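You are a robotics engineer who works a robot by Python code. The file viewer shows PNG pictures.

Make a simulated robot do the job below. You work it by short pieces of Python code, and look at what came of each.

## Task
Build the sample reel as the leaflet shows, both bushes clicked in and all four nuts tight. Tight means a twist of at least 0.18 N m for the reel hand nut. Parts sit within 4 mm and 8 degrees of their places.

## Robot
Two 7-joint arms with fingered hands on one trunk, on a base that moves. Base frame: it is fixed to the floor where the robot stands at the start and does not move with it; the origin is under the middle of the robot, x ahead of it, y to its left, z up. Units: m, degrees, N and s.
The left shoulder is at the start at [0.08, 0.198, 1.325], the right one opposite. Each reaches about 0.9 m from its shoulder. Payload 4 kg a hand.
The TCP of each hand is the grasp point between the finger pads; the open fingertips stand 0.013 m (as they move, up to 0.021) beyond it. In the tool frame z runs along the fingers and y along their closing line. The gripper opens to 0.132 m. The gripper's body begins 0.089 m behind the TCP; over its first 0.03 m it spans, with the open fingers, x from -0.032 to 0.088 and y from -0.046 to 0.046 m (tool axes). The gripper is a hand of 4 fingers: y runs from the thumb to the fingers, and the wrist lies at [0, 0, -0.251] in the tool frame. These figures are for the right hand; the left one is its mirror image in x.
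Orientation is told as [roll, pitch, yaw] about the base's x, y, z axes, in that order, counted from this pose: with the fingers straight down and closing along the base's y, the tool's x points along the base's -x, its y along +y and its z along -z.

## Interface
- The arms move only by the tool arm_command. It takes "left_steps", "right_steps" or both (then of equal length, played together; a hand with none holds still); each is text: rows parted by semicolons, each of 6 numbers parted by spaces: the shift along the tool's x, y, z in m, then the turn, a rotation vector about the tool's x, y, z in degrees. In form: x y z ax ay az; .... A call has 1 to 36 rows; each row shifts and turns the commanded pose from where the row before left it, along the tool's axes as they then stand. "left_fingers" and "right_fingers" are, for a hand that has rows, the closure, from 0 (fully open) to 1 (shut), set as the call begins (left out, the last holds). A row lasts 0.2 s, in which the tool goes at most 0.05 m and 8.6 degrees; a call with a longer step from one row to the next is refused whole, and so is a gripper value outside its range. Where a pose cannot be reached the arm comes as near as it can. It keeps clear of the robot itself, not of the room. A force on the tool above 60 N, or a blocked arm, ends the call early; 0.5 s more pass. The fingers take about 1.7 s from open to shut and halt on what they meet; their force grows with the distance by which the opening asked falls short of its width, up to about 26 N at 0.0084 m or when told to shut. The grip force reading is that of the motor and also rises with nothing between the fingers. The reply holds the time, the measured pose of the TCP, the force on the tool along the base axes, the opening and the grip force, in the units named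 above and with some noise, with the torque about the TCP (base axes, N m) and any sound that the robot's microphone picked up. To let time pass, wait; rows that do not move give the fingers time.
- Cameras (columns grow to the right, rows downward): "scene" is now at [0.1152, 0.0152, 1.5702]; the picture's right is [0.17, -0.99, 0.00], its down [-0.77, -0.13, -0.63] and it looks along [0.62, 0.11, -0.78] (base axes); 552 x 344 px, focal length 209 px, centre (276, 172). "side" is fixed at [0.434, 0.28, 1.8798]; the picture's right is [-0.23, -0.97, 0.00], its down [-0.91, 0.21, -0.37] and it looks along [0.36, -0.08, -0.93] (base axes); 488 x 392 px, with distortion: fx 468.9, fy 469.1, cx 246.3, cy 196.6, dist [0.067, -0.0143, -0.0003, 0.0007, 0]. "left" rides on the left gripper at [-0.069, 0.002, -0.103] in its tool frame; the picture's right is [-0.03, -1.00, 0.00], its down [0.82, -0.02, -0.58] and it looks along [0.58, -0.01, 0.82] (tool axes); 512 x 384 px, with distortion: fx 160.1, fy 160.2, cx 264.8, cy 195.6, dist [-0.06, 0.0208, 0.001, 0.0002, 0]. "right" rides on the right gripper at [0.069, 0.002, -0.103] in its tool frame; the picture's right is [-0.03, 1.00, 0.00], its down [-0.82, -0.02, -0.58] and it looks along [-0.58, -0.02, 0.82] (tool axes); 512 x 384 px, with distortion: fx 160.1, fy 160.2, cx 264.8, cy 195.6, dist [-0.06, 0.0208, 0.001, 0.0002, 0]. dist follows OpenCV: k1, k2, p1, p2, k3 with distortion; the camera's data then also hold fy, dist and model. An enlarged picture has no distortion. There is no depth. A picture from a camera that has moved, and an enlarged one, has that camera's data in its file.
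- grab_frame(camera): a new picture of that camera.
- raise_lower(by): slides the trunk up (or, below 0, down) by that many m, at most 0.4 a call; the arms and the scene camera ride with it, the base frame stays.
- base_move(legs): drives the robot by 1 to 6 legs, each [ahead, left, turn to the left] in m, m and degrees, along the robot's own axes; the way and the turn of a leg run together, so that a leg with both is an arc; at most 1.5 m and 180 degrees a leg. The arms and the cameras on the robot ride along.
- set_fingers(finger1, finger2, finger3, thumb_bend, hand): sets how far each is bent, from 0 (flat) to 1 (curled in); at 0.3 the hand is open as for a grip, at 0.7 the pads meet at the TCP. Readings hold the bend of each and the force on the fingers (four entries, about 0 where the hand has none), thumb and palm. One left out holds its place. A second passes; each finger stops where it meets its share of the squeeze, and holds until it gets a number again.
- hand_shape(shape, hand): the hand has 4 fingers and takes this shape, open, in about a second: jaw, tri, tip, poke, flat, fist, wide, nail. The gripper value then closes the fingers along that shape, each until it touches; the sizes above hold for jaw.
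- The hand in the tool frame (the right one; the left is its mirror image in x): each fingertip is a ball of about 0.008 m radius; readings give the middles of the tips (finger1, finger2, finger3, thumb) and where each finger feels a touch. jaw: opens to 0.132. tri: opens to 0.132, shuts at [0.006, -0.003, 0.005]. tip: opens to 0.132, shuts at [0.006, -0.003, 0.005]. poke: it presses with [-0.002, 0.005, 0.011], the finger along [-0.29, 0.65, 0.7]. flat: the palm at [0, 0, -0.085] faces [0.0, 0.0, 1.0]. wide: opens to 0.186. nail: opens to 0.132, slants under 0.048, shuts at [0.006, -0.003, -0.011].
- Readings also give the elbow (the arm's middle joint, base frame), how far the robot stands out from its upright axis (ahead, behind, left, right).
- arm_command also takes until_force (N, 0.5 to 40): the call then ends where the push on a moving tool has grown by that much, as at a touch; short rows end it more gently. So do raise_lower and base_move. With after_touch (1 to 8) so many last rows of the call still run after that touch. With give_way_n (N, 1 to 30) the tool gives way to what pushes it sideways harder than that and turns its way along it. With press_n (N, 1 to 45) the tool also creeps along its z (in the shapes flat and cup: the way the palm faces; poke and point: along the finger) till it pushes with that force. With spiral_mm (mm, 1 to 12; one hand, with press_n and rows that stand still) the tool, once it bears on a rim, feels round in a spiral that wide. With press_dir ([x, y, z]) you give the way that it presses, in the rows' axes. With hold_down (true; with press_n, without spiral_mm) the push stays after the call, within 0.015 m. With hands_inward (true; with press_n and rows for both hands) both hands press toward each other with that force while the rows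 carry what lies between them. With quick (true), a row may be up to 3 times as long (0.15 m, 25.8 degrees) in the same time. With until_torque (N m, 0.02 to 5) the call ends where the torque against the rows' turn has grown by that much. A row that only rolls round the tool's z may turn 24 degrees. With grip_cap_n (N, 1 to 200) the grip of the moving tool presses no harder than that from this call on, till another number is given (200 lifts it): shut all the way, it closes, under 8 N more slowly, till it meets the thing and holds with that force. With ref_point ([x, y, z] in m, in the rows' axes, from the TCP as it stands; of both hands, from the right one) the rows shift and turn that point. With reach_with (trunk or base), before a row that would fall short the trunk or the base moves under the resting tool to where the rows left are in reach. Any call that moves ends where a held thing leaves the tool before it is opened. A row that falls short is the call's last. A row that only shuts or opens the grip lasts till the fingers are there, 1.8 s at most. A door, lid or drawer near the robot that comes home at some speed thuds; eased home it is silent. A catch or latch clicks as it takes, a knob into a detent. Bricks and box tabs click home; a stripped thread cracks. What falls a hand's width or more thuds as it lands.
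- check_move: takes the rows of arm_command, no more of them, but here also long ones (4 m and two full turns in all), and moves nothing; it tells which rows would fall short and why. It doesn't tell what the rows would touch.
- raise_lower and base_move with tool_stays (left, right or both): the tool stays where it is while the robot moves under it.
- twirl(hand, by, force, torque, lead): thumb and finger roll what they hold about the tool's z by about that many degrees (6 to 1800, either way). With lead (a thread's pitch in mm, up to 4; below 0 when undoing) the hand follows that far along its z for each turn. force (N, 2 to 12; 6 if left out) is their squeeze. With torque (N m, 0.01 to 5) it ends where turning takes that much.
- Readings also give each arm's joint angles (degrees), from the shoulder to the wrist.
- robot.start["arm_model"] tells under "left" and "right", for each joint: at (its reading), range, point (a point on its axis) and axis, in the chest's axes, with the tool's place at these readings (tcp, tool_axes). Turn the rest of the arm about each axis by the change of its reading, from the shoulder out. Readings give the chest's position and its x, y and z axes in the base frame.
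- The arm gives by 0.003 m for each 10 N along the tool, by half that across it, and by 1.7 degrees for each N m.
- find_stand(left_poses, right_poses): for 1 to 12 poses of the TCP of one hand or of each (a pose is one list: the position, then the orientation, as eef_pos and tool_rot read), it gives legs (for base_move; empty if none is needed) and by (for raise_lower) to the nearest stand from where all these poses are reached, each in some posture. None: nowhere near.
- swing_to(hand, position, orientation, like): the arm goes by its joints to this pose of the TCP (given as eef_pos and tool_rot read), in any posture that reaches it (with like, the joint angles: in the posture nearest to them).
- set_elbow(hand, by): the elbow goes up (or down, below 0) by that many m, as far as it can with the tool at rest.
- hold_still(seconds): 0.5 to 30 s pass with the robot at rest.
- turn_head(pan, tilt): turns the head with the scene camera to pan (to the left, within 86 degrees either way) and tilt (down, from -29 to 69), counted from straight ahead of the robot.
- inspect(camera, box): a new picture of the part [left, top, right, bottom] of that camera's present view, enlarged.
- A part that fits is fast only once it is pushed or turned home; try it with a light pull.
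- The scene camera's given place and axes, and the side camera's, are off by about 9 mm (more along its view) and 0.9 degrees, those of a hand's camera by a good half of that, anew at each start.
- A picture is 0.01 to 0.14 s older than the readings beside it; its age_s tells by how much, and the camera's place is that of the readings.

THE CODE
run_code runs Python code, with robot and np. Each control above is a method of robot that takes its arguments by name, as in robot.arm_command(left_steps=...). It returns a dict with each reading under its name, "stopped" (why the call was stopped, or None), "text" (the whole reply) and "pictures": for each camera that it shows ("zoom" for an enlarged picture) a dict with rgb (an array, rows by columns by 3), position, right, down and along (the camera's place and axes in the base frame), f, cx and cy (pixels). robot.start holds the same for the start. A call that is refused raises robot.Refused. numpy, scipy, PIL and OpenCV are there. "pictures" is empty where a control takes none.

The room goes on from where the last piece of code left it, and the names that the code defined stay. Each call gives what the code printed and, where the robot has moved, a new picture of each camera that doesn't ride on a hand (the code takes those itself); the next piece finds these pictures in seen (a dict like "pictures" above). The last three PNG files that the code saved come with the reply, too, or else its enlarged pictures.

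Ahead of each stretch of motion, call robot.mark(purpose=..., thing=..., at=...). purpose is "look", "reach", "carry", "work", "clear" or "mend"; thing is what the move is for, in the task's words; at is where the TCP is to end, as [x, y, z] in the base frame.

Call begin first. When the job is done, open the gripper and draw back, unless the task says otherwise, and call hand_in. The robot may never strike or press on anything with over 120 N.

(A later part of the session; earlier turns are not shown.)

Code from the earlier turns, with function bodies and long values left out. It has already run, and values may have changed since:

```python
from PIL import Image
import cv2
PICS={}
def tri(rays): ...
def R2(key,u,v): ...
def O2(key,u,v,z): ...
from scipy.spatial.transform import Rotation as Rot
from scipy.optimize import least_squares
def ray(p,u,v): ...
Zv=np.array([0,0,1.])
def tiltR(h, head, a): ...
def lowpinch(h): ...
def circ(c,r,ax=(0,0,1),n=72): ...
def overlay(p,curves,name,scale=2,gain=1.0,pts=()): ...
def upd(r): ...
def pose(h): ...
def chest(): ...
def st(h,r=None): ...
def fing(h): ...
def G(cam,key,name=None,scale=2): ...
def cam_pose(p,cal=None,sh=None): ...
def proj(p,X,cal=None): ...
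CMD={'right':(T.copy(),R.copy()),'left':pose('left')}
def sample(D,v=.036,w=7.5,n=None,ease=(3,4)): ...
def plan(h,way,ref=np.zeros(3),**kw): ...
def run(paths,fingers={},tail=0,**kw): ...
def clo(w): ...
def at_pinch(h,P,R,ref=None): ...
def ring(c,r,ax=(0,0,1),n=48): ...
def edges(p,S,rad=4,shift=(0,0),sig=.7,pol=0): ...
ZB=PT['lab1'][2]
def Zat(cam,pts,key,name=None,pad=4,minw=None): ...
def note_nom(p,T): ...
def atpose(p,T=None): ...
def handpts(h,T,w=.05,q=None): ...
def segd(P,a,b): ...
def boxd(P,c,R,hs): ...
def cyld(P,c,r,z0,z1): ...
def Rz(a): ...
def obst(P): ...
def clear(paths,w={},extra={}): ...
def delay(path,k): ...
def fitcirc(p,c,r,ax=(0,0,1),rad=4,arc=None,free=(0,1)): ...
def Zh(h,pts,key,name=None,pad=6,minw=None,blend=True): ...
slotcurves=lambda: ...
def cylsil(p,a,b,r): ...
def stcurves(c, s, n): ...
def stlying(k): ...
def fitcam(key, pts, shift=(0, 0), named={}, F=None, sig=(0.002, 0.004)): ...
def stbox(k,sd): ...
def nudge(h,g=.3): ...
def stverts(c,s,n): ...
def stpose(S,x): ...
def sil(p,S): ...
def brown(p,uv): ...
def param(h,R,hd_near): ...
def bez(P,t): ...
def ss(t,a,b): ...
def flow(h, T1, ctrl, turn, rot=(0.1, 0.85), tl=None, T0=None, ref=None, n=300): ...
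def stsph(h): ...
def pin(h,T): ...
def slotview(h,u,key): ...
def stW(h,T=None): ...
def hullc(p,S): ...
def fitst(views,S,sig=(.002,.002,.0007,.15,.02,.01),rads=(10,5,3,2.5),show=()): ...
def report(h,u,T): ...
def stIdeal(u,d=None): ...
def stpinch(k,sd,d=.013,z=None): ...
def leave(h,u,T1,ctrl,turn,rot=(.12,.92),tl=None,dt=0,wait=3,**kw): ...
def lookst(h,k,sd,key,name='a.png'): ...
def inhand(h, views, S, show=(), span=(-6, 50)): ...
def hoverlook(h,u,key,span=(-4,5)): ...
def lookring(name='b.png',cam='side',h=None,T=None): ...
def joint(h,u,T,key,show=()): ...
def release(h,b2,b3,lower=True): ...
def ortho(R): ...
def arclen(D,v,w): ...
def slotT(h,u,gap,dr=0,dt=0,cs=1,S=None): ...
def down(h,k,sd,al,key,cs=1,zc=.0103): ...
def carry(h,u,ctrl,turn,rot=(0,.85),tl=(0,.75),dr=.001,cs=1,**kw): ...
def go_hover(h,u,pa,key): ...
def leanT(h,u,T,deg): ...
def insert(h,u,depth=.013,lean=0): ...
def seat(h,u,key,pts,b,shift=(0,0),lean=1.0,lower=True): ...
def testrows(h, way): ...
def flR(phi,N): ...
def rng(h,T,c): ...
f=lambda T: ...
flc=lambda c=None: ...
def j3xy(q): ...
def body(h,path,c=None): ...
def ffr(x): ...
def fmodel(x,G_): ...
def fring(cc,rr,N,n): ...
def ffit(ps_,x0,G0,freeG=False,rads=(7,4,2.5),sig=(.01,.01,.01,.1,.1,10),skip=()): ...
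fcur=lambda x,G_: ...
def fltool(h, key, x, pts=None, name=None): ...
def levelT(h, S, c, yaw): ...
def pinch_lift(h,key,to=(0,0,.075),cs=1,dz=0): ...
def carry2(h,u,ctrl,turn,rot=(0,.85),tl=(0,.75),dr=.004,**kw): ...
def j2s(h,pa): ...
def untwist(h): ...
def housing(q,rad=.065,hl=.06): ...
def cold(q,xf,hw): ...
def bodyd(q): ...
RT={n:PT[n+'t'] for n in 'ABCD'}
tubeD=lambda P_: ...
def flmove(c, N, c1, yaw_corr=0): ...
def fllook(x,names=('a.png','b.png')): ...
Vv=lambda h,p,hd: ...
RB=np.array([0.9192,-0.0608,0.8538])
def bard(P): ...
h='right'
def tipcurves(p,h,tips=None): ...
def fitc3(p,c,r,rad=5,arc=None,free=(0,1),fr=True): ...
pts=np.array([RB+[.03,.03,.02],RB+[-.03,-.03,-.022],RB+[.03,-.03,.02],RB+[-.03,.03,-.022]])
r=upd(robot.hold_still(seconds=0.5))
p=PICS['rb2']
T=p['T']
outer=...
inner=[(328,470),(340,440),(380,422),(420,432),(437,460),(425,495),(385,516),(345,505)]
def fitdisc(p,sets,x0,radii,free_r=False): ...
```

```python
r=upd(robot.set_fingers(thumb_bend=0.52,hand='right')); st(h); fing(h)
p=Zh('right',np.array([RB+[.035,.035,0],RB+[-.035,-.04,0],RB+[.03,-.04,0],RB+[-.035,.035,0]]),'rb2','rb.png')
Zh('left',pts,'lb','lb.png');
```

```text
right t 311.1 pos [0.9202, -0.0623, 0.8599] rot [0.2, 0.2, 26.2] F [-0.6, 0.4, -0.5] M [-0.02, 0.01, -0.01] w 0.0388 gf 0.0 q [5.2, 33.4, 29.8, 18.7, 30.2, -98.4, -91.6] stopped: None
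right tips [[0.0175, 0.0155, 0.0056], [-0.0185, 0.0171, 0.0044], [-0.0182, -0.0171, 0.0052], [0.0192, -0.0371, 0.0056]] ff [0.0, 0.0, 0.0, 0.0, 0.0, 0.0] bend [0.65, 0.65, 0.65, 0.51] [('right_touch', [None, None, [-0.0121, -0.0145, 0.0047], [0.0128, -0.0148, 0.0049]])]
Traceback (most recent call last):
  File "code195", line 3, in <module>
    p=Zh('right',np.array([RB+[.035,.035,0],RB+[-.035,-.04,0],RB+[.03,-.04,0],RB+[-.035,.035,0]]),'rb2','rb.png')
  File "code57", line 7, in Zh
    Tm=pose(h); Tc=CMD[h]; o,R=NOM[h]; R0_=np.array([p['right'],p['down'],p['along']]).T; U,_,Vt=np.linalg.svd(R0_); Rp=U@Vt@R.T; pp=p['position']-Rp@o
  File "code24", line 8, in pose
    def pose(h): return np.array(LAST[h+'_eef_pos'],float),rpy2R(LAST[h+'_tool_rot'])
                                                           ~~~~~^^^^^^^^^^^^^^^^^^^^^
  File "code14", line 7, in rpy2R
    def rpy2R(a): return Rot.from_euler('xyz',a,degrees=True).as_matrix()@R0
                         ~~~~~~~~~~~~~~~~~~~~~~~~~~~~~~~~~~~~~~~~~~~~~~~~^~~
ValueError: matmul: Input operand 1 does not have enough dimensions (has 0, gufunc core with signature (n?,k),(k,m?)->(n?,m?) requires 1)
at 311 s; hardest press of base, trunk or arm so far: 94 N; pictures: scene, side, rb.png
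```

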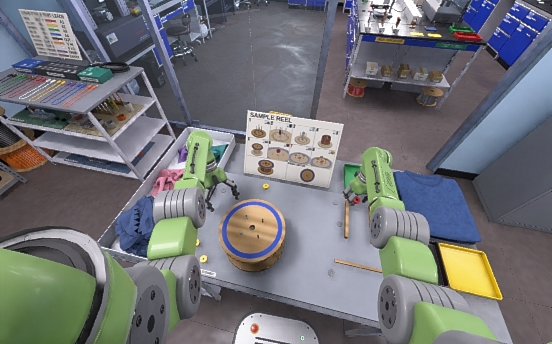

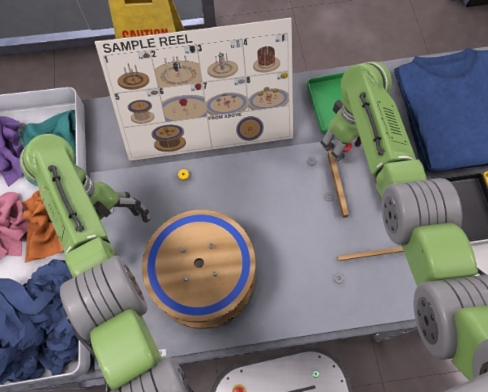

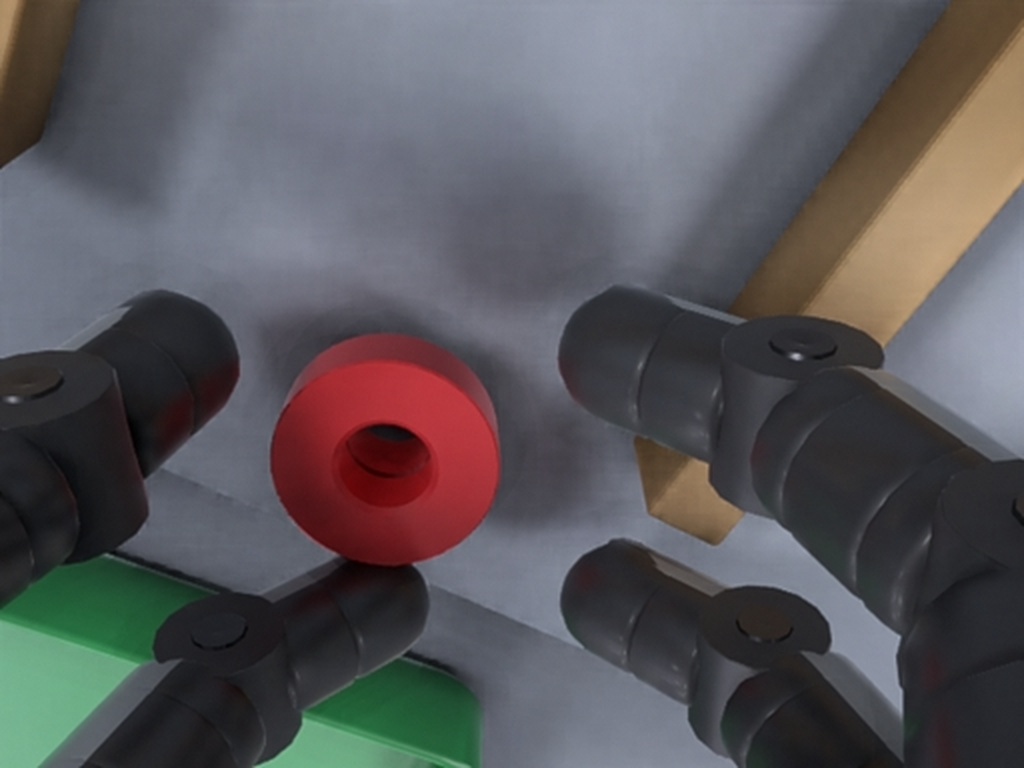

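```python
R0=np.diag([-1.,1,-1]); print(np.round(pose(h)[1],3),np.round(CMD[h][1],3))
p=Zh('right',np.array([RB+[.035,.035,0],RB+[-.035,-.04,0],RB+[.03,-.04,0],RB+[-.035,.035,0]]),'rb2')
c,r_,n_=fitc3(p,[.9245,-.0725,.854],.0142,rad=9); print(c,r_,n_,'tool',p['T'][1].T@(c-p['T'][0]))
overlay(p,[circ(c,r_)],'rb.png',gain=1.2)
RB=c.copy()
print('tray',[np.round(tri([R2('r0',*a),R2('r1',*b)])[0],3) for a,b in [((534,114),(334,270)),((534,158),(365,287))]])
print('rightbar',O2('r1',334,270,.852),O2('r1',365,287,.852),O2('r1',385,273,ZB),'tray rim',O2('r1',250,350,.82),O2('r1',215,372,.845))
print(lowpinch('right'),lowpinch('left'))
PINR=np.array([.018,0,.005])
for H in (-154,-130,-120,-110):
  for a in (-15,-25):
    T1=at_pinch(h,RB-[0,0,.003],tiltR(h,H,a),PINR)
    print(H,a,rng(h,T1,chest()),'| reel',rng(h,at_pinch(h,[.6833,.3285,.97],tiltR(h,H,a),PINR),chest()),[ (round(bard(T1[0]+T1[1]@[sx*.018,sy*.029,.005])*1e3-8),round((T1[0]+T1[1]@[sx*.018,sy*.029,.005])[2]*1e3-862)) for sx in(1,-1) for sy in(1,-1)])
```

```text
[[-0.897 -0.441 -0.005]
 [-0.442  0.897  0.002]
 [ 0.003  0.003 -1.   ]] [[-0.899 -0.438 -0.   ]
 [-0.438  0.899  0.   ]
 [ 0.    -0.    -1.   ]]
[ 0.9242 -0.0738  0.854 ] 0.014665418312263234 39 tool [ 0.0021 -0.0127  0.0065]
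tray [array([ 0.91 , -0.138,  0.854]), array([ 0.911, -0.127,  0.855])]
rightbar [ 0.9111 -0.1382  0.852 ] [ 0.9127 -0.1271  0.852 ] [ 0.9132 -0.1274  0.832 ] tray rim [ 0.9872 -0.1888  0.82  ] [ 0.9842 -0.1869  0.845 ]
[-0.018  0.     0.005] [0.018 0.    0.005]
-154 -15 j1=9 j2[18,39] m72 d0.586 | reel j1=-50 j2[-21,29] m59 d0.445 [(1, -11), (56, -11), (18, -2), (61, -2)]
-154 -25 j1=12 j2[6,26] m71 d0.562 | reel j1=-52 j2[-33,20] m69 d0.413 [(1, -11), (56, -11), (16, 4), (60, 4)]
-130 -15 j1=11 j2[24,38] m53 d0.600 | reel j1=-47 j2[-22,20] m61 d0.441 [(9, -11), (53, -11), (-1, -2), (51, -2)]
-130 -25 j1=15 j2[16,39] m48 d0.588 | reel j1=-46 j2[-34,21] m72 d0.406 [(9, -11), (53, -11), (-2, 4), (50, 4)]
-120 -15 j1=11 j2[27,36] m44 d0.607 | reel j1=-46 j2[-22,21] m60 d0.443 [(13, -11), (51, -11), (-8, -2), (46, -2)]
-120 -25 j1=16 j2[24,45] m38 d0.601 | reel j1=-44 j2[-34,15] m71 d0.409 [(13, -11), (51, -11), (-8, 4), (46, 4)]
-110 -15 j1=11 j2[32,51] m34 d0.614 | reel j1=-45 j2[-21,21] m59 d0.445 [(18, -11), (49, -11), (-8, -2), (41, -2)]
-110 -25 j1=16 j2[30,48] m28 d0.615 | reel j1=-42 j2[-32,24] m68 d0.414 [(18, -11), (49, -11), (-8, 4), (40, 4)]
at 311 s; hardest press of base, trunk or arm so far: 94 N; pictures: rb.png
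```

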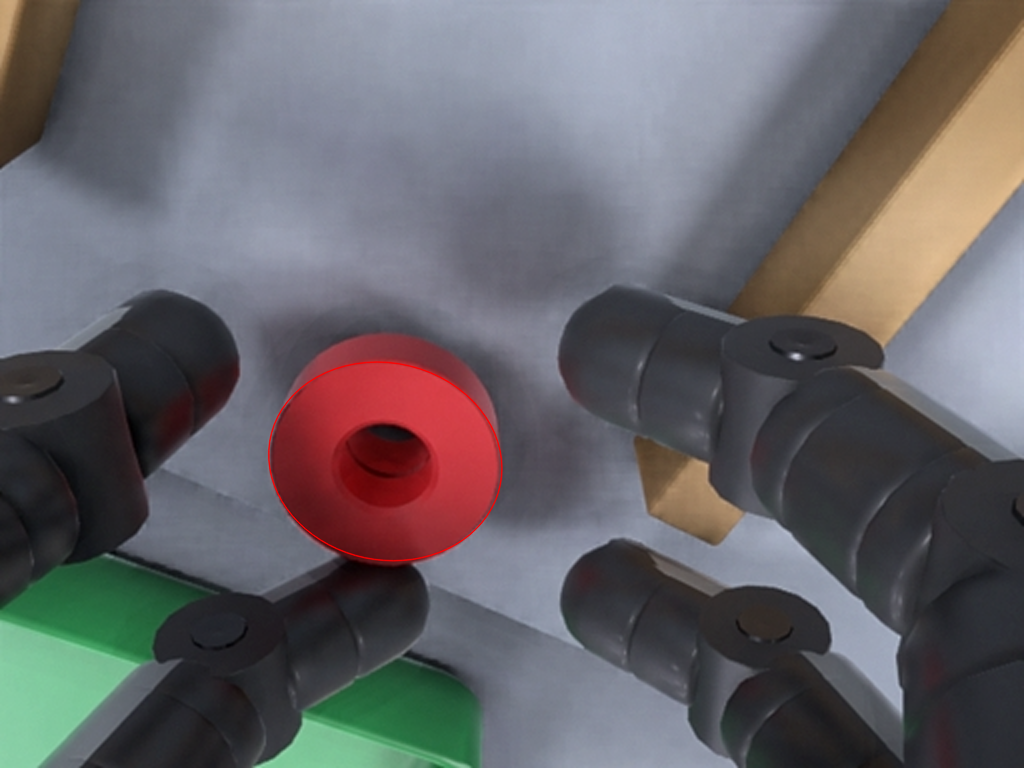

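```python
R1=tiltR(h,-140,-10)
Tg=at_pinch(h,RB-[0,0,.003],R1,PINR); Tp=(Tg[0]+[0,0,.012],R1)
print(rng(h,Tg,chest()))
Tm=(CMD[h][0]+[.001,-.002,.014],CMD[h][1])
p1=plan(h,[Tm],v=.008,ease=(1,1)); print(len(p1),testrows(h,[CMD[h],Tm,Tp,Tg]))
robot.mark(purpose='reach',thing='red bush',at=list(Tg[0]))
r=run({h:p1})
p2=plan(h,[Tp],v=.008,w=5,ease=(1,2))
r=run({h:p2},{h:clo(.042)}); fing(h)
def lookb(key='rb2',pad=.035):
    p=Zh('right',np.array([RB+[pad,pad,0],RB+[-pad,-pad,0],RB+[pad,-pad,0],RB+[-pad,pad,0]]),key)
    c,r_,n_=fitc3(p,RB,.0143,rad=9); print(c,r_,n_,'tool',p['T'][1].T@(c-p['T'][0])-PINR)
    overlay(p,tipcurves(p,h)+[circ(c,r_)],'rb.png',gain=1.2); return p,c
p,c=lookb()
```

```text
j1=8 j2[27,45] m64 d0.605
4 every row is in reach
right t 312.2 pos [0.9212, -0.0636, 0.8736] rot [0.2, 0.2, 26.2] F [0.0, 0.1, -0.3] M [0.0, -0.01, -0.01] w 0.0387 gf 0.1 q [5.3, 31.9, 33.2, 18.8, 31.4, -101.2, -90.4] stopped: None
   err mm [ 0.7905 -1.0135 -0.9   ] deg [0.0916 0.2676 0.1997] rows 3
TEXT: ["right joints allow a turn about the tool's z of: [260.0, -80.0]", 'hardest press of base, trunk or arm so far: 94 N', 'stops so far: 3']
right t 313.6 pos [0.9378, -0.0647, 0.8691] rot [0.2, -9.8, 40.2] F [0.9, -0.9, 0.3] M [-0.01, 0.0, 0.0] w 0.0434 gf 0.0 q [8.6, 27.4, 33.3, 25.3, 36.5, -95.3, -111.3] stopped: None
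   err mm [ 0.6689 -1.7328 -1.9497] deg [0.0219 0.2799 0.2344] rows 5
TEXT: ["right joints allow a turn about the tool's z of: [290.0, -60.0]", 'hardest press of base, trunk or arm so far: 94 N', 'stops so far: 3']
right tips [[0.0179, 0.0289, 0.0049], [-0.0182, 0.0293, 0.0048], [-0.0184, -0.0285, 0.0052], [0.0192, -0.0288, 0.0054]] ff [0.1, 0.1, 0.0, 0.0, 0.1, 0.1] bend [0.57, 0.57, 0.58, 0.57] [('right_touch', [None, None, [-0.0121, -0.0145, 0.0047], [0.0128, -0.0148, 0.0049]])]
[ 0.9258 -0.0739  0.854 ] 0.01430234486222487 64 tool [ 0.0001 -0.0001  0.0087]
at 314 s; hardest press of base, trunk or arm so far: 94 N; pictures: scene, side, rb.png
```

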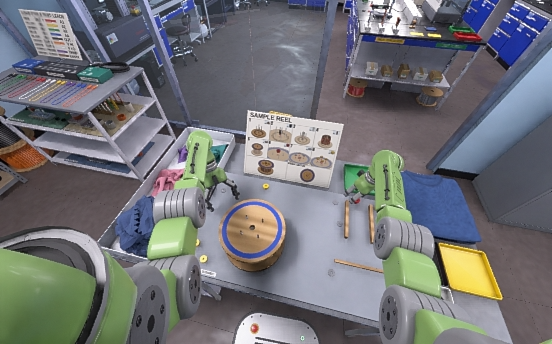

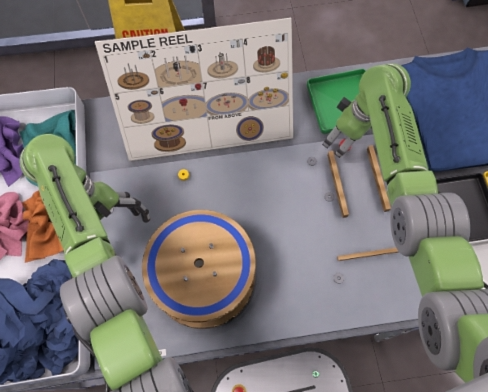

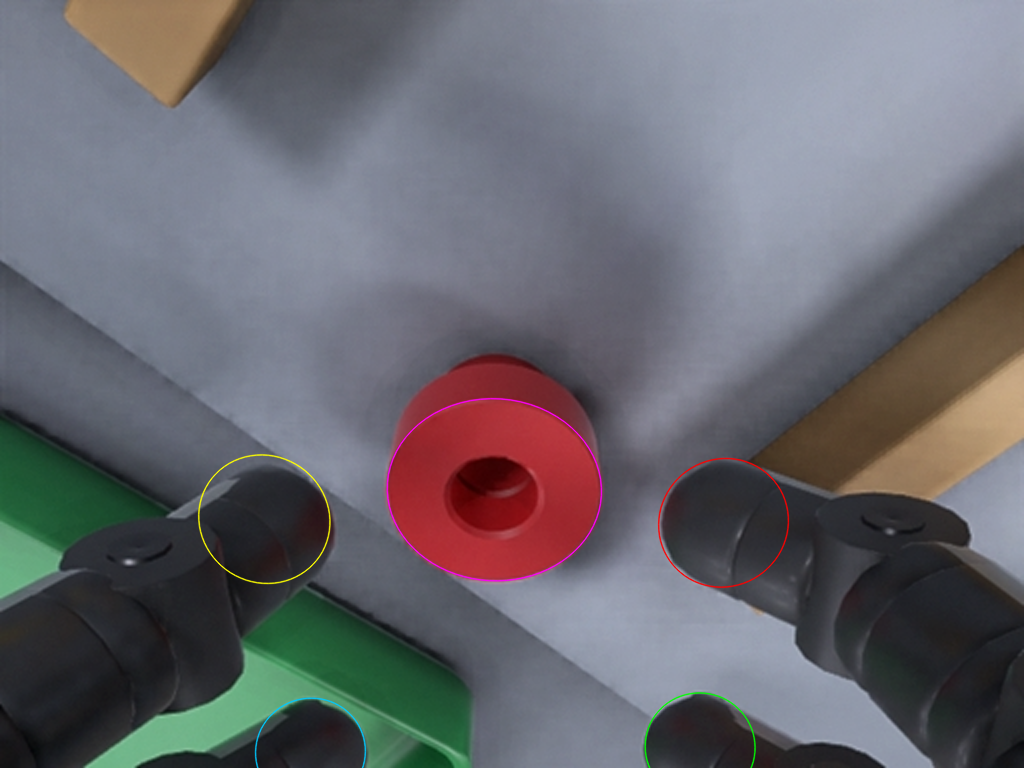

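```python
RB=c.copy(); d=c-(p['T'][0]+p['T'][1]@PINR)-[0,0,.0028]; print(d)
r=run({h:plan(h,[(CMD[h][0]+d,CMD[h][1])],v=.008,ease=(1,2))})
p,c=lookb(); print('world offset',c-(p['T'][0]+p['T'][1]@PINR))
```

```text
[ 0.0011  0.0009 -0.0114]
right t 314.4 pos [0.9391, -0.0629, 0.8588] rot [0.2, -9.8, 40.2] F [0.8, 0.8, -0.4] M [-0.01, 0.03, 0.04] w 0.0434 gf 0.0 q [8.4, 28.9, 30.6, 24.6, 35.5, -92.8, -112.4] stopped: None
   err mm [ 0.8846 -0.7842 -0.8818] deg [0.0219 0.2799 0.2344] rows 3
TEXT: ["right joints allow a turn about the tool's z of: [290.0, -60.0]", 'hardest press of base, trunk or arm so far: 94 N', 'stops so far: 3']
[ 0.9252 -0.0739  0.854 ] 0.014221581746542101 66 tool [ 0.0003  0.0002 -0.0024]
world offset [-0.0007 -0.0003  0.0023]
at 314 s; hardest press of base, trunk or arm so far: 94 N; pictures: scene, side, rb.png
```

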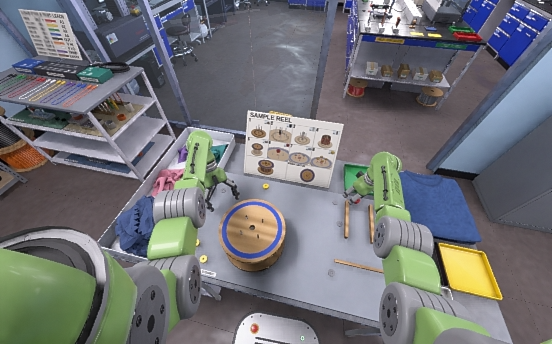

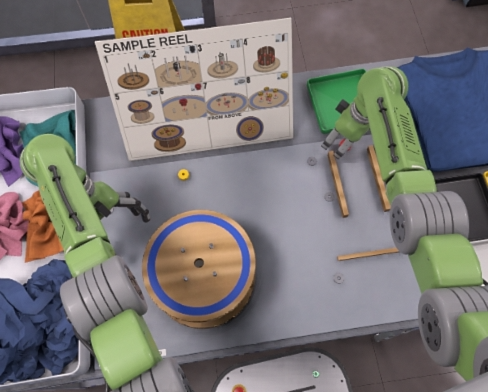

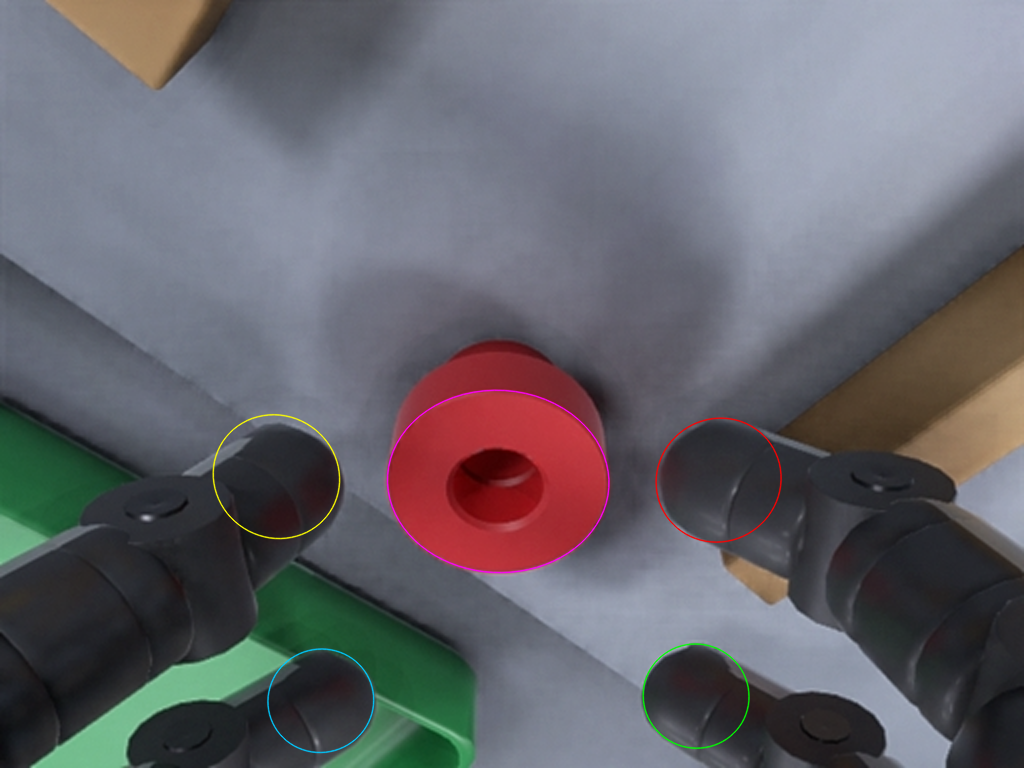

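```python
RB=c.copy()
r=run({h:[CMD[h],(CMD[h][0]+[-.0006,-.0003,-.0007],CMD[h][1])]},{h:1.0},tail=5,grip_cap_n=12); fing(h)
p,c=lookb(); print('world offset',c-(p['T'][0]+p['T'][1]@PINR))
```

```text
right t 316.1 pos [0.9383, -0.0647, 0.858] rot [0.2, -9.8, 40.2] F [0.1, 0.3, -0.3] M [0.01, 0.0, -0.02] w 0.0142 gf 4.7 q [8.5, 28.9, 30.5, 24.6, 35.5, -92.7, -112.5] stopped: None
   err mm [ 0.6846 -2.2842 -0.9818] deg [0.0219 0.2799 0.2344] rows 6
TEXT: ["right joints allow a turn about the tool's z of: [290.0, -60.0]", 'hardest press of base, trunk or arm so far: 94 N', 'stops so far: 3']
right tips [[0.0184, 0.0221, 0.0047], [-0.0179, 0.0071, 0.0055], [-0.0179, -0.0076, 0.0041], [0.0174, -0.02, 0.0057]] ff [0.6, 0.1, 0.0, 0.0, 0.6, 0.0] bend [0.62, 0.7, 0.7, 0.64] [('right_touch', [[0.0178, 0.0155, 0.0054], None, None, [0.0178, -0.013, 0.0053]])]
[ 0.9257 -0.0725  0.854 ] 0.014332879928350887 63 tool [-0.0018  0.0012 -0.0028]
world offset [0.0002 0.0018 0.0031]
at 316 s; hardest press of base, trunk or arm so far: 94 N; pictures: scene, side, rb.png
```

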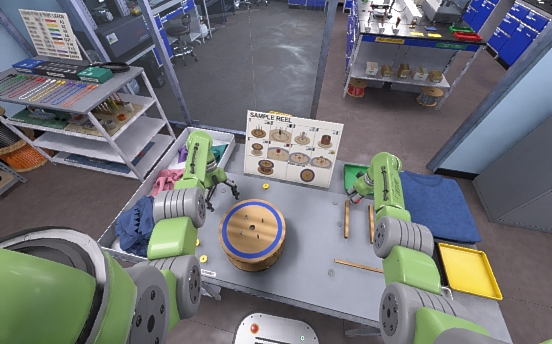

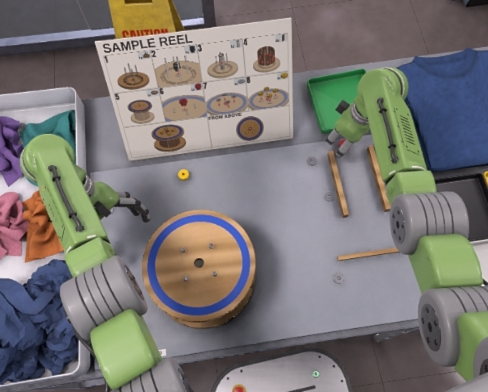

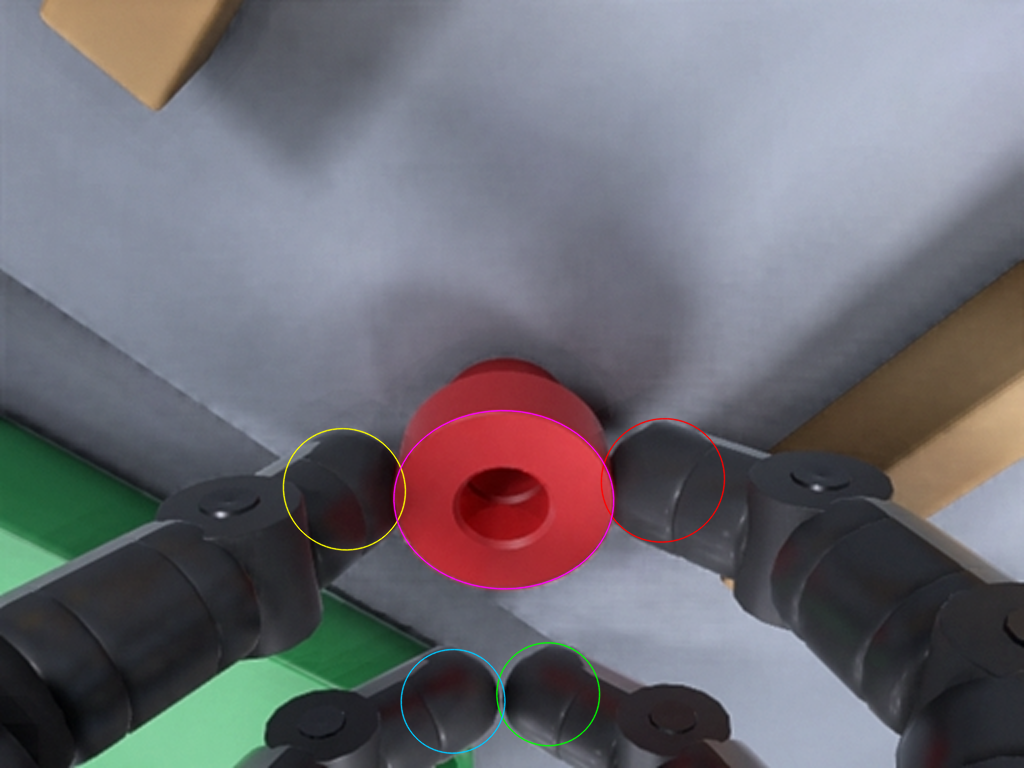

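```python
HOLE=np.array([.6833,.3285,.9535])
robot.mark(purpose='carry',thing='red bush',at=[.6845,.346,.985])
p0_=CMD[h][0]
path=[CMD[h]]*3+[(p0_+[0,0,z],CMD[h][1]) for z in (.003,.009,.018,.03)]
r=run({h:path}); fing(h)
def heldpose(key,c0,n0=(0,0,1),rr=.0142,pad=.03,rad=8,show=True,extra=[]):
    # top circle of a held round part, free in place and tilt
    p=Zh(h,np.array([c0+[a*pad,b*pad,dz] for a in(1,-1) for b in (1,-1) for dz in (0,-.025)]),key); c=np.array(c0,float); n=np.array(n0,float)
    for it in range(6):
        S=ring(c,rr,n,90); e,nn,ok,gm=edges(p,S,rad if it==0 else 3); U=S[:,0]-c
        def f(x): return ((proj(p,c+x[:3]+Rot.from_rotvec([x[3],x[4],0]).apply(U))-e)*nn).sum(1)[ok]
        s=least_squares(f,np.zeros(5),loss='cauchy',f_scale=.5,x_scale=[1e-3]*3+[.03]*2); c=c+s.x[:3]; n=Rot.from_rotvec([s.x[3],s.x[4],0]).apply(n)
    T=p['T']; print('top',c,'tilt deg',np.degrees(n[:2]),'inl',int((np.abs(s.fun)<.7).sum()),'tool',T[1].T@(c-T[0]),T[1].T@n)
    if show: overlay(p,[circ(c,rr,n),circ(c-.008*n,rr,n),circ(c-.022*n,.0095,n)]+extra,'rb.png',gain=1.2)
    return p,c,n
p,c,n=heldpose('rb3',c+[0,0,.03])
```

```text
right t 317.7 pos [0.9378, -0.0622, 0.8889] rot [0.1, -9.9, 40.2] F [0.5, -0.2, -0.2] M [0.01, 0.01, -0.04] w 0.0139 gf 11.9 q [8.4, 25.5, 37.2, 26.1, 37.8, -98.7, -109.2] stopped: None
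   err mm [ 0.1846  0.2158 -0.0818] deg [0.0109 0.1399 0.2173] rows 6
TEXT: ["right joints allow a turn about the tool's z of: [280.0, -60.0]", 'hardest press of base, trunk or arm so far: 94 N', 'stops so far: 3']
right tips [[0.0192, 0.0201, 0.0047], [-0.0174, 0.0034, 0.0038], [-0.0186, -0.0056, 0.0038], [0.0181, -0.018, 0.0045]] ff [11.1, 0.0, 0.0, 0.0, 11.2, 0.0] bend [0.63, 0.72, 0.71, 0.64] [('right_touch', [[0.0174, 0.0146, 0.005], None, None, [0.0174, -0.012, 0.0046]])]
top [ 0.9239 -0.0717  0.8867] tilt deg [0.0468 0.1324] inl 68 tool [ 0.0172  0.0018 -0.0006] [-0.1755  0.0018 -0.9845]
at 318 s; hardest press of base, trunk or arm so far: 94 N; pictures: scene, side, rb.png
```

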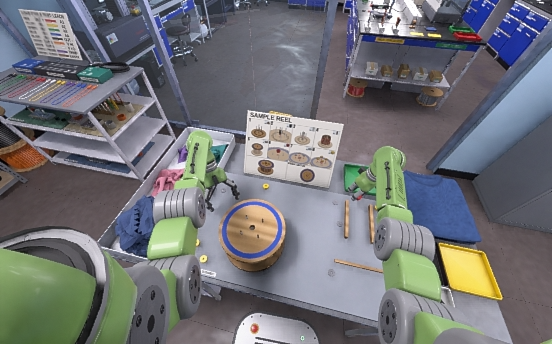

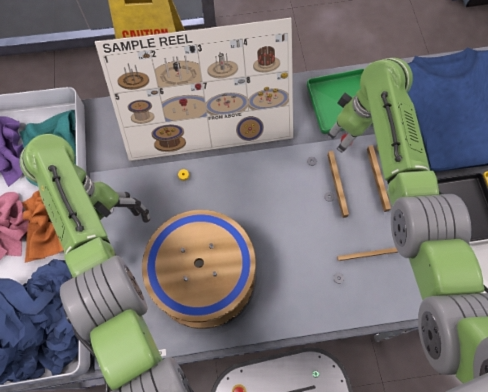

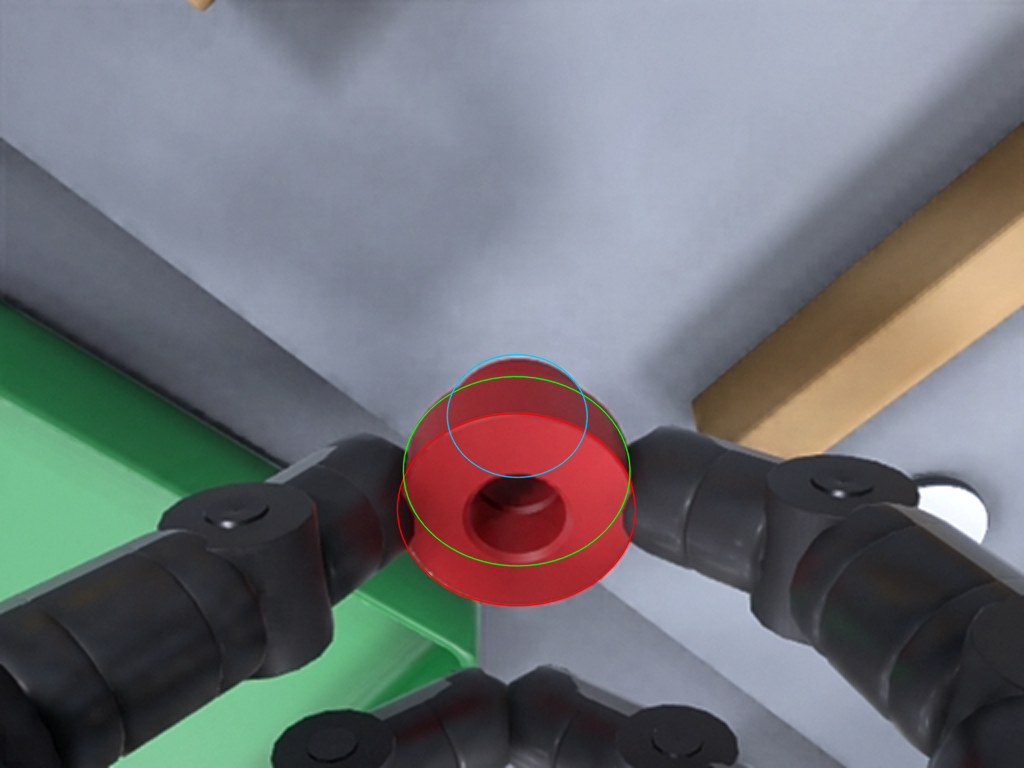

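```python
BT=np.array([.0172,.0016,.0003])
R2_=tiltR(h,-94,-10); top=HOLE+[0,0,.029]
T1=at_pinch(h,top,R2_,BT); cur=CMD[h][0]+CMD[h][1]@BT
D=flow(h,T1,[cur+[-.01,.02,.13],top+[.06,-.12,.07],top+[0,0,.09]],46,rot=(.1,.8),ref=BT)
path=sample(D,v=.04,ease=(2,5))
print(len(path),testrows(h,path)); body(h,path[::2]); clear({h:path},{h:.026},extra={h:np.array([[*(BT+[.003,0,.016]),.010]])})
print(np.round([T[0]+T[1]@BT for T in path],3))
```

```text
19 every row is in reach
right upper arm margin mm: likely [163. 152. 127.  94.  70.  53.  61.  72.  72.  76.] worst [163. 152. 119.  90.  57.  47.  59.  69.  72.  72.]
right wrist range [  38. -149. -109.] [ 69. -98. -73.] end [ -45.   -8.   73.   42.   51. -125.  -86.]
clear mm {('r', 'board'): (27, 0, 39), ('r', 'rods'): (3, 18, 21), ('r', 'top'): (2, 18, 39), ('r', 'staves'): (29, 18, 21), 'hands': (44, 18, 0)} rows 18
[[ 0.924 -0.072  0.886]
 [ 0.923 -0.07   0.895]
 [ 0.916 -0.059  0.921]
 [ 0.902 -0.036  0.949]
 [ 0.885 -0.009  0.97 ]
 [ 0.867  0.019  0.987]
 [ 0.848  0.049  1.   ]
 [ 0.83   0.08   1.012]
 [ 0.81   0.111  1.021]
 [ 0.791  0.142  1.029]
 [ 0.772  0.174  1.035]
 [ 0.753  0.206  1.039]
 [ 0.734  0.238  1.041]
 [ 0.715  0.271  1.039]
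 [ 0.699  0.3    1.031]
 [ 0.688  0.319  1.015]
 [ 0.684  0.327  0.998]
 [ 0.683  0.328  0.986]
 [ 0.683  0.328  0.982]]
at 318 s; hardest press of base, trunk or arm so far: 94 N; pictures: scene, side
```

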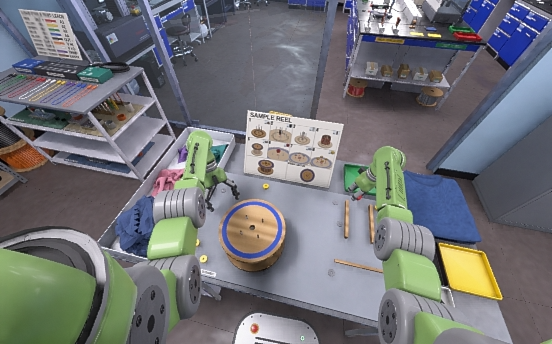

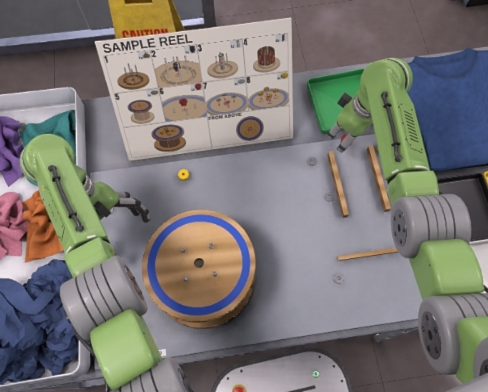

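```python
r=run({h:path}); fing(h)
T=pose(h)
p,c,n=heldpose('rb3',T[0]+T[1]@BT,extra=[circ(HOLE,.00994)])
pl=Zh('left',np.array([HOLE+[.04,-.04,-.005],HOLE+[-.04,.04,.04],HOLE+[.04,-.04,.04],HOLE+[-.04,.04,-.005]]),'lb','lb.png')
ps=Zat('side',np.array([HOLE+[.05,-.05,0],HOLE+[-.05,.05,0],HOLE+[.05,.05,0],HOLE+[-.05,-.05,0]]),'sb','sb.png')
```

```text
right t 322.3 pos [0.6857, 0.3426, 0.9856] rot [0.1, -10.3, 86.2] F [-0.5, 0.1, -0.2] M [-0.03, 0.03, 0.03] w 0.0139 gf 11.8 q [-44.5, -9.2, 74.9, 43.5, 51.9, -126.7, -85.1] stopped: None
   err mm [-0.3741 -2.6339 -0.1822] deg [0.306  0.0778 0.2176] rows 18
TEXT: ["right joints allow a turn about the tool's z of: [260.0, -110.0]", 'hardest press of base, trunk or arm so far: 94 N', 'stops so far: 3']
right tips [[0.0192, 0.0201, 0.0047], [-0.0174, 0.0034, 0.0038], [-0.0186, -0.0056, 0.0038], [0.0175, -0.0172, 0.0049]] ff [10.9, 0.0, 0.0, 0.0, 11.0, 0.0] bend [0.63, 0.72, 0.71, 0.64] [('right_touch', [[0.0177, 0.015, 0.0049], None, None, [0.0183, -0.013, 0.0045]])]
top [0.6833 0.3282 0.9818] tilt deg [ 1.0206 -1.438 ] inl 67 tool [0.016  0.0018 0.0012] [-0.1528 -0.0187 -0.9881]
at 322 s; hardest press of base, trunk or arm so far: 94 N; pictures: scene, side, rb.png, lb.png, sb.png
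```

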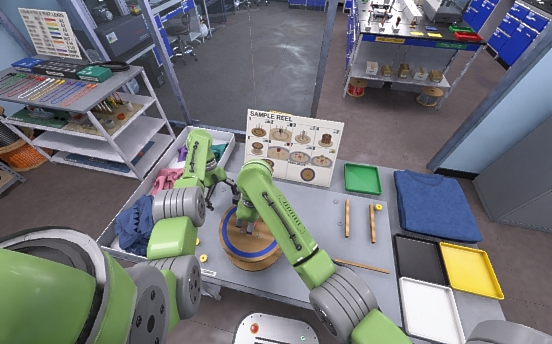

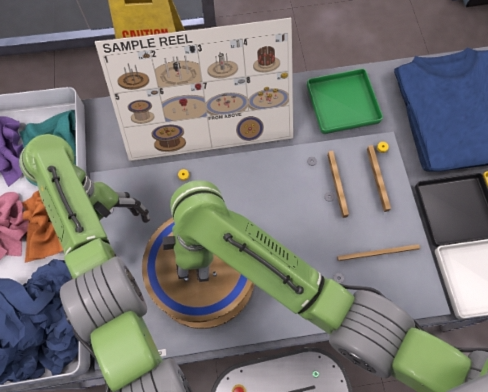

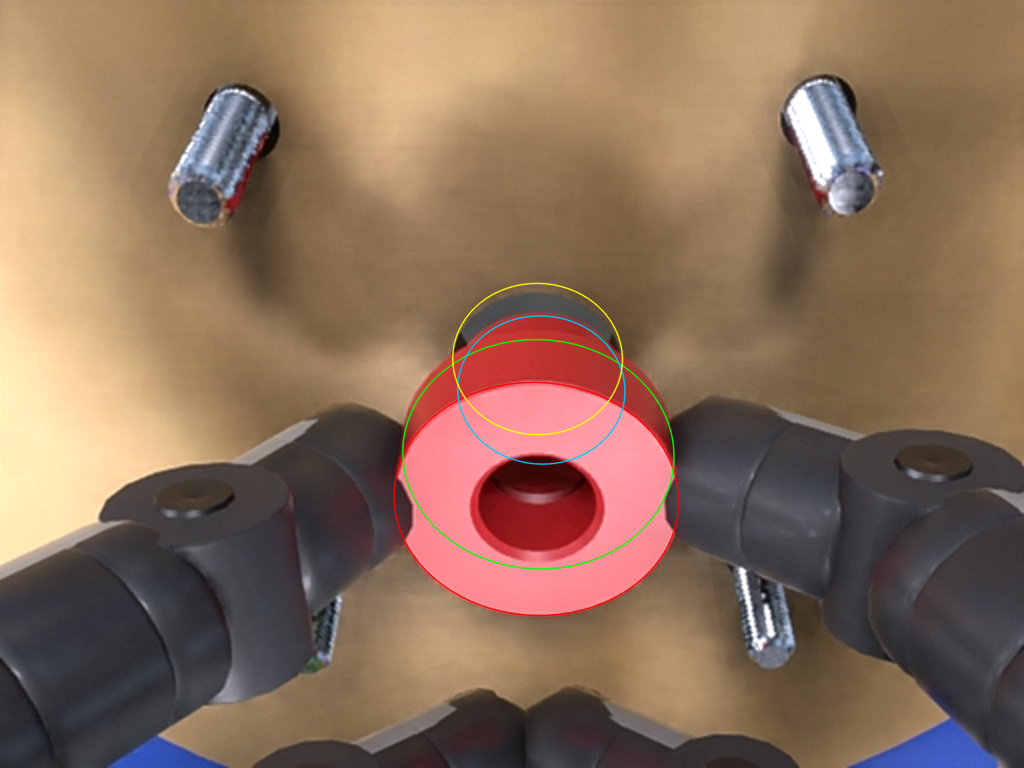

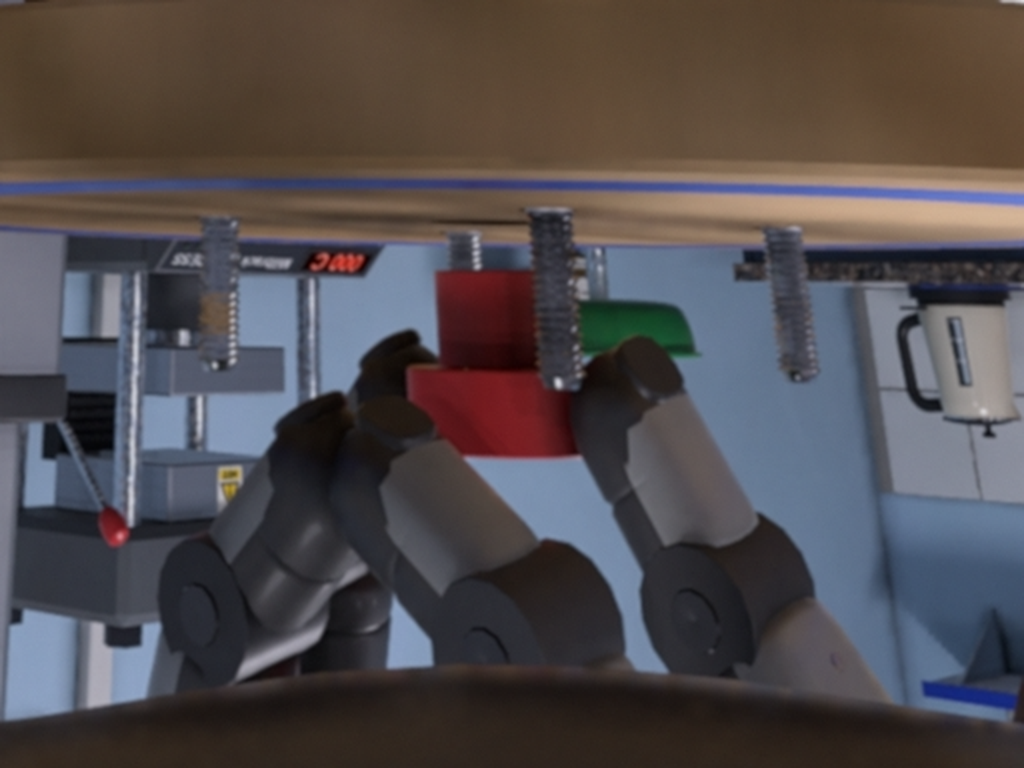

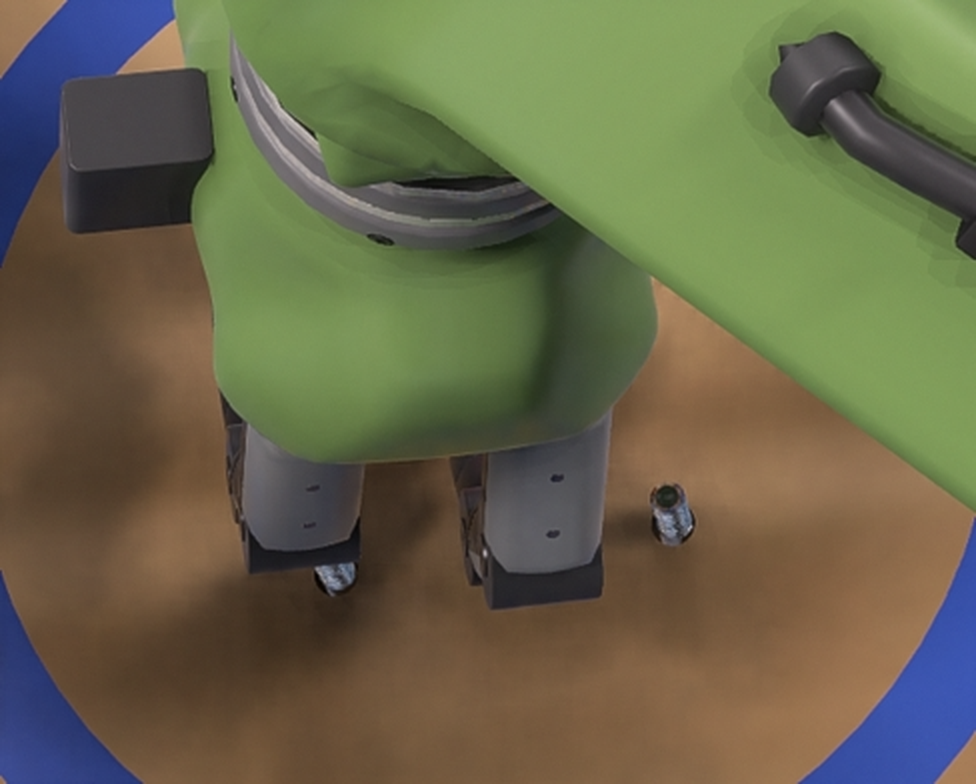

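```python
pl=PICS['lb']; p=PICS['rb3']
ch,rh,k=fitc3(p,HOLE+[0,.001,0],.00994,rad=5,arc=lambda v:v[:,1]<-.005,fr=False); print('hole in right cam',ch,k)
# rods' feet in right camera
for nm,uv in {'B':(243,122),'C':(820,112)}.items(): print(nm,O2('rb3',*uv,.9535),RT[nm])
for nm,uv in {'B':(201,202),'C':(850,193)}.items(): print(nm,O2('rb3',*uv,.972))
# left camera: lateral positions
o=cam_pose(pl)[0]; vd=HOLE-o; vd[2]=0; vd/=np.linalg.norm(vd); sd=np.cross(Zv,vd); print('view dir',vd,'side',sd)
def L2(u,v,P=HOLE,key='lb'):
    o,d=R2(key,u,v); X=o+d*((P-o)@vd)/(d@vd); return np.round([(X-P)@sd*1e3,(X[2]-P[2])*1e3],1)
for nm,uv in {'stemL0':(436,271),'stemL1':(441,364),'headL0':(407,367),'headtop':(500,456),'holeL':(418,222),'nail':(640,337)}.items(): print(nm,L2(*uv))
for nm,uv in {'A':(565,388),'B':(801,379),'D':(219,369)}.items(): print(nm,L2(*uv,P=np.array(RT[nm])))
im=cv2.resize(pl['rgb'][95:200,190:310],None,fx=8,fy=8,interpolation=cv2.INTER_CUBIC); Image.fromarray(np.clip(im*1.5,0,255).astype(np.uint8)).save('z.png')
overlay(pl,[circ(HOLE,.00994),circ(HOLE+[0,0,.006],.0095),circ(HOLE+[0,0,.0178],.0142)],'lb.png',gain=1.4)
```

```text
hole in right cam [0.6835 0.3296 0.9535] 22
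B [0.7102 0.2989 0.9535] [0.7105 0.2973 0.972 ]
C [0.6524 0.3029 0.9535] [0.6528 0.3013 0.972 ]
B [0.7107 0.2989 0.972 ]
C [0.6528 0.3032 0.972 ]
view dir [-0.6467 -0.7628  0.    ] side [ 0.7628 -0.6467  0.    ]
stemL0 [-8.9  6.8]
stemL1 [-8.7 18.3]
headL0 [-13.5  18.8]
headtop [-1.2 29. ]
holeL [-11.2   0.6]
nail [19.2 14.6]
A [0.6 1.2]
B [0.3 0.8]
D [0.4 0.9]
at 322 s; hardest press of base, trunk or arm so far: 94 N; pictures: z.png, lb.png
```

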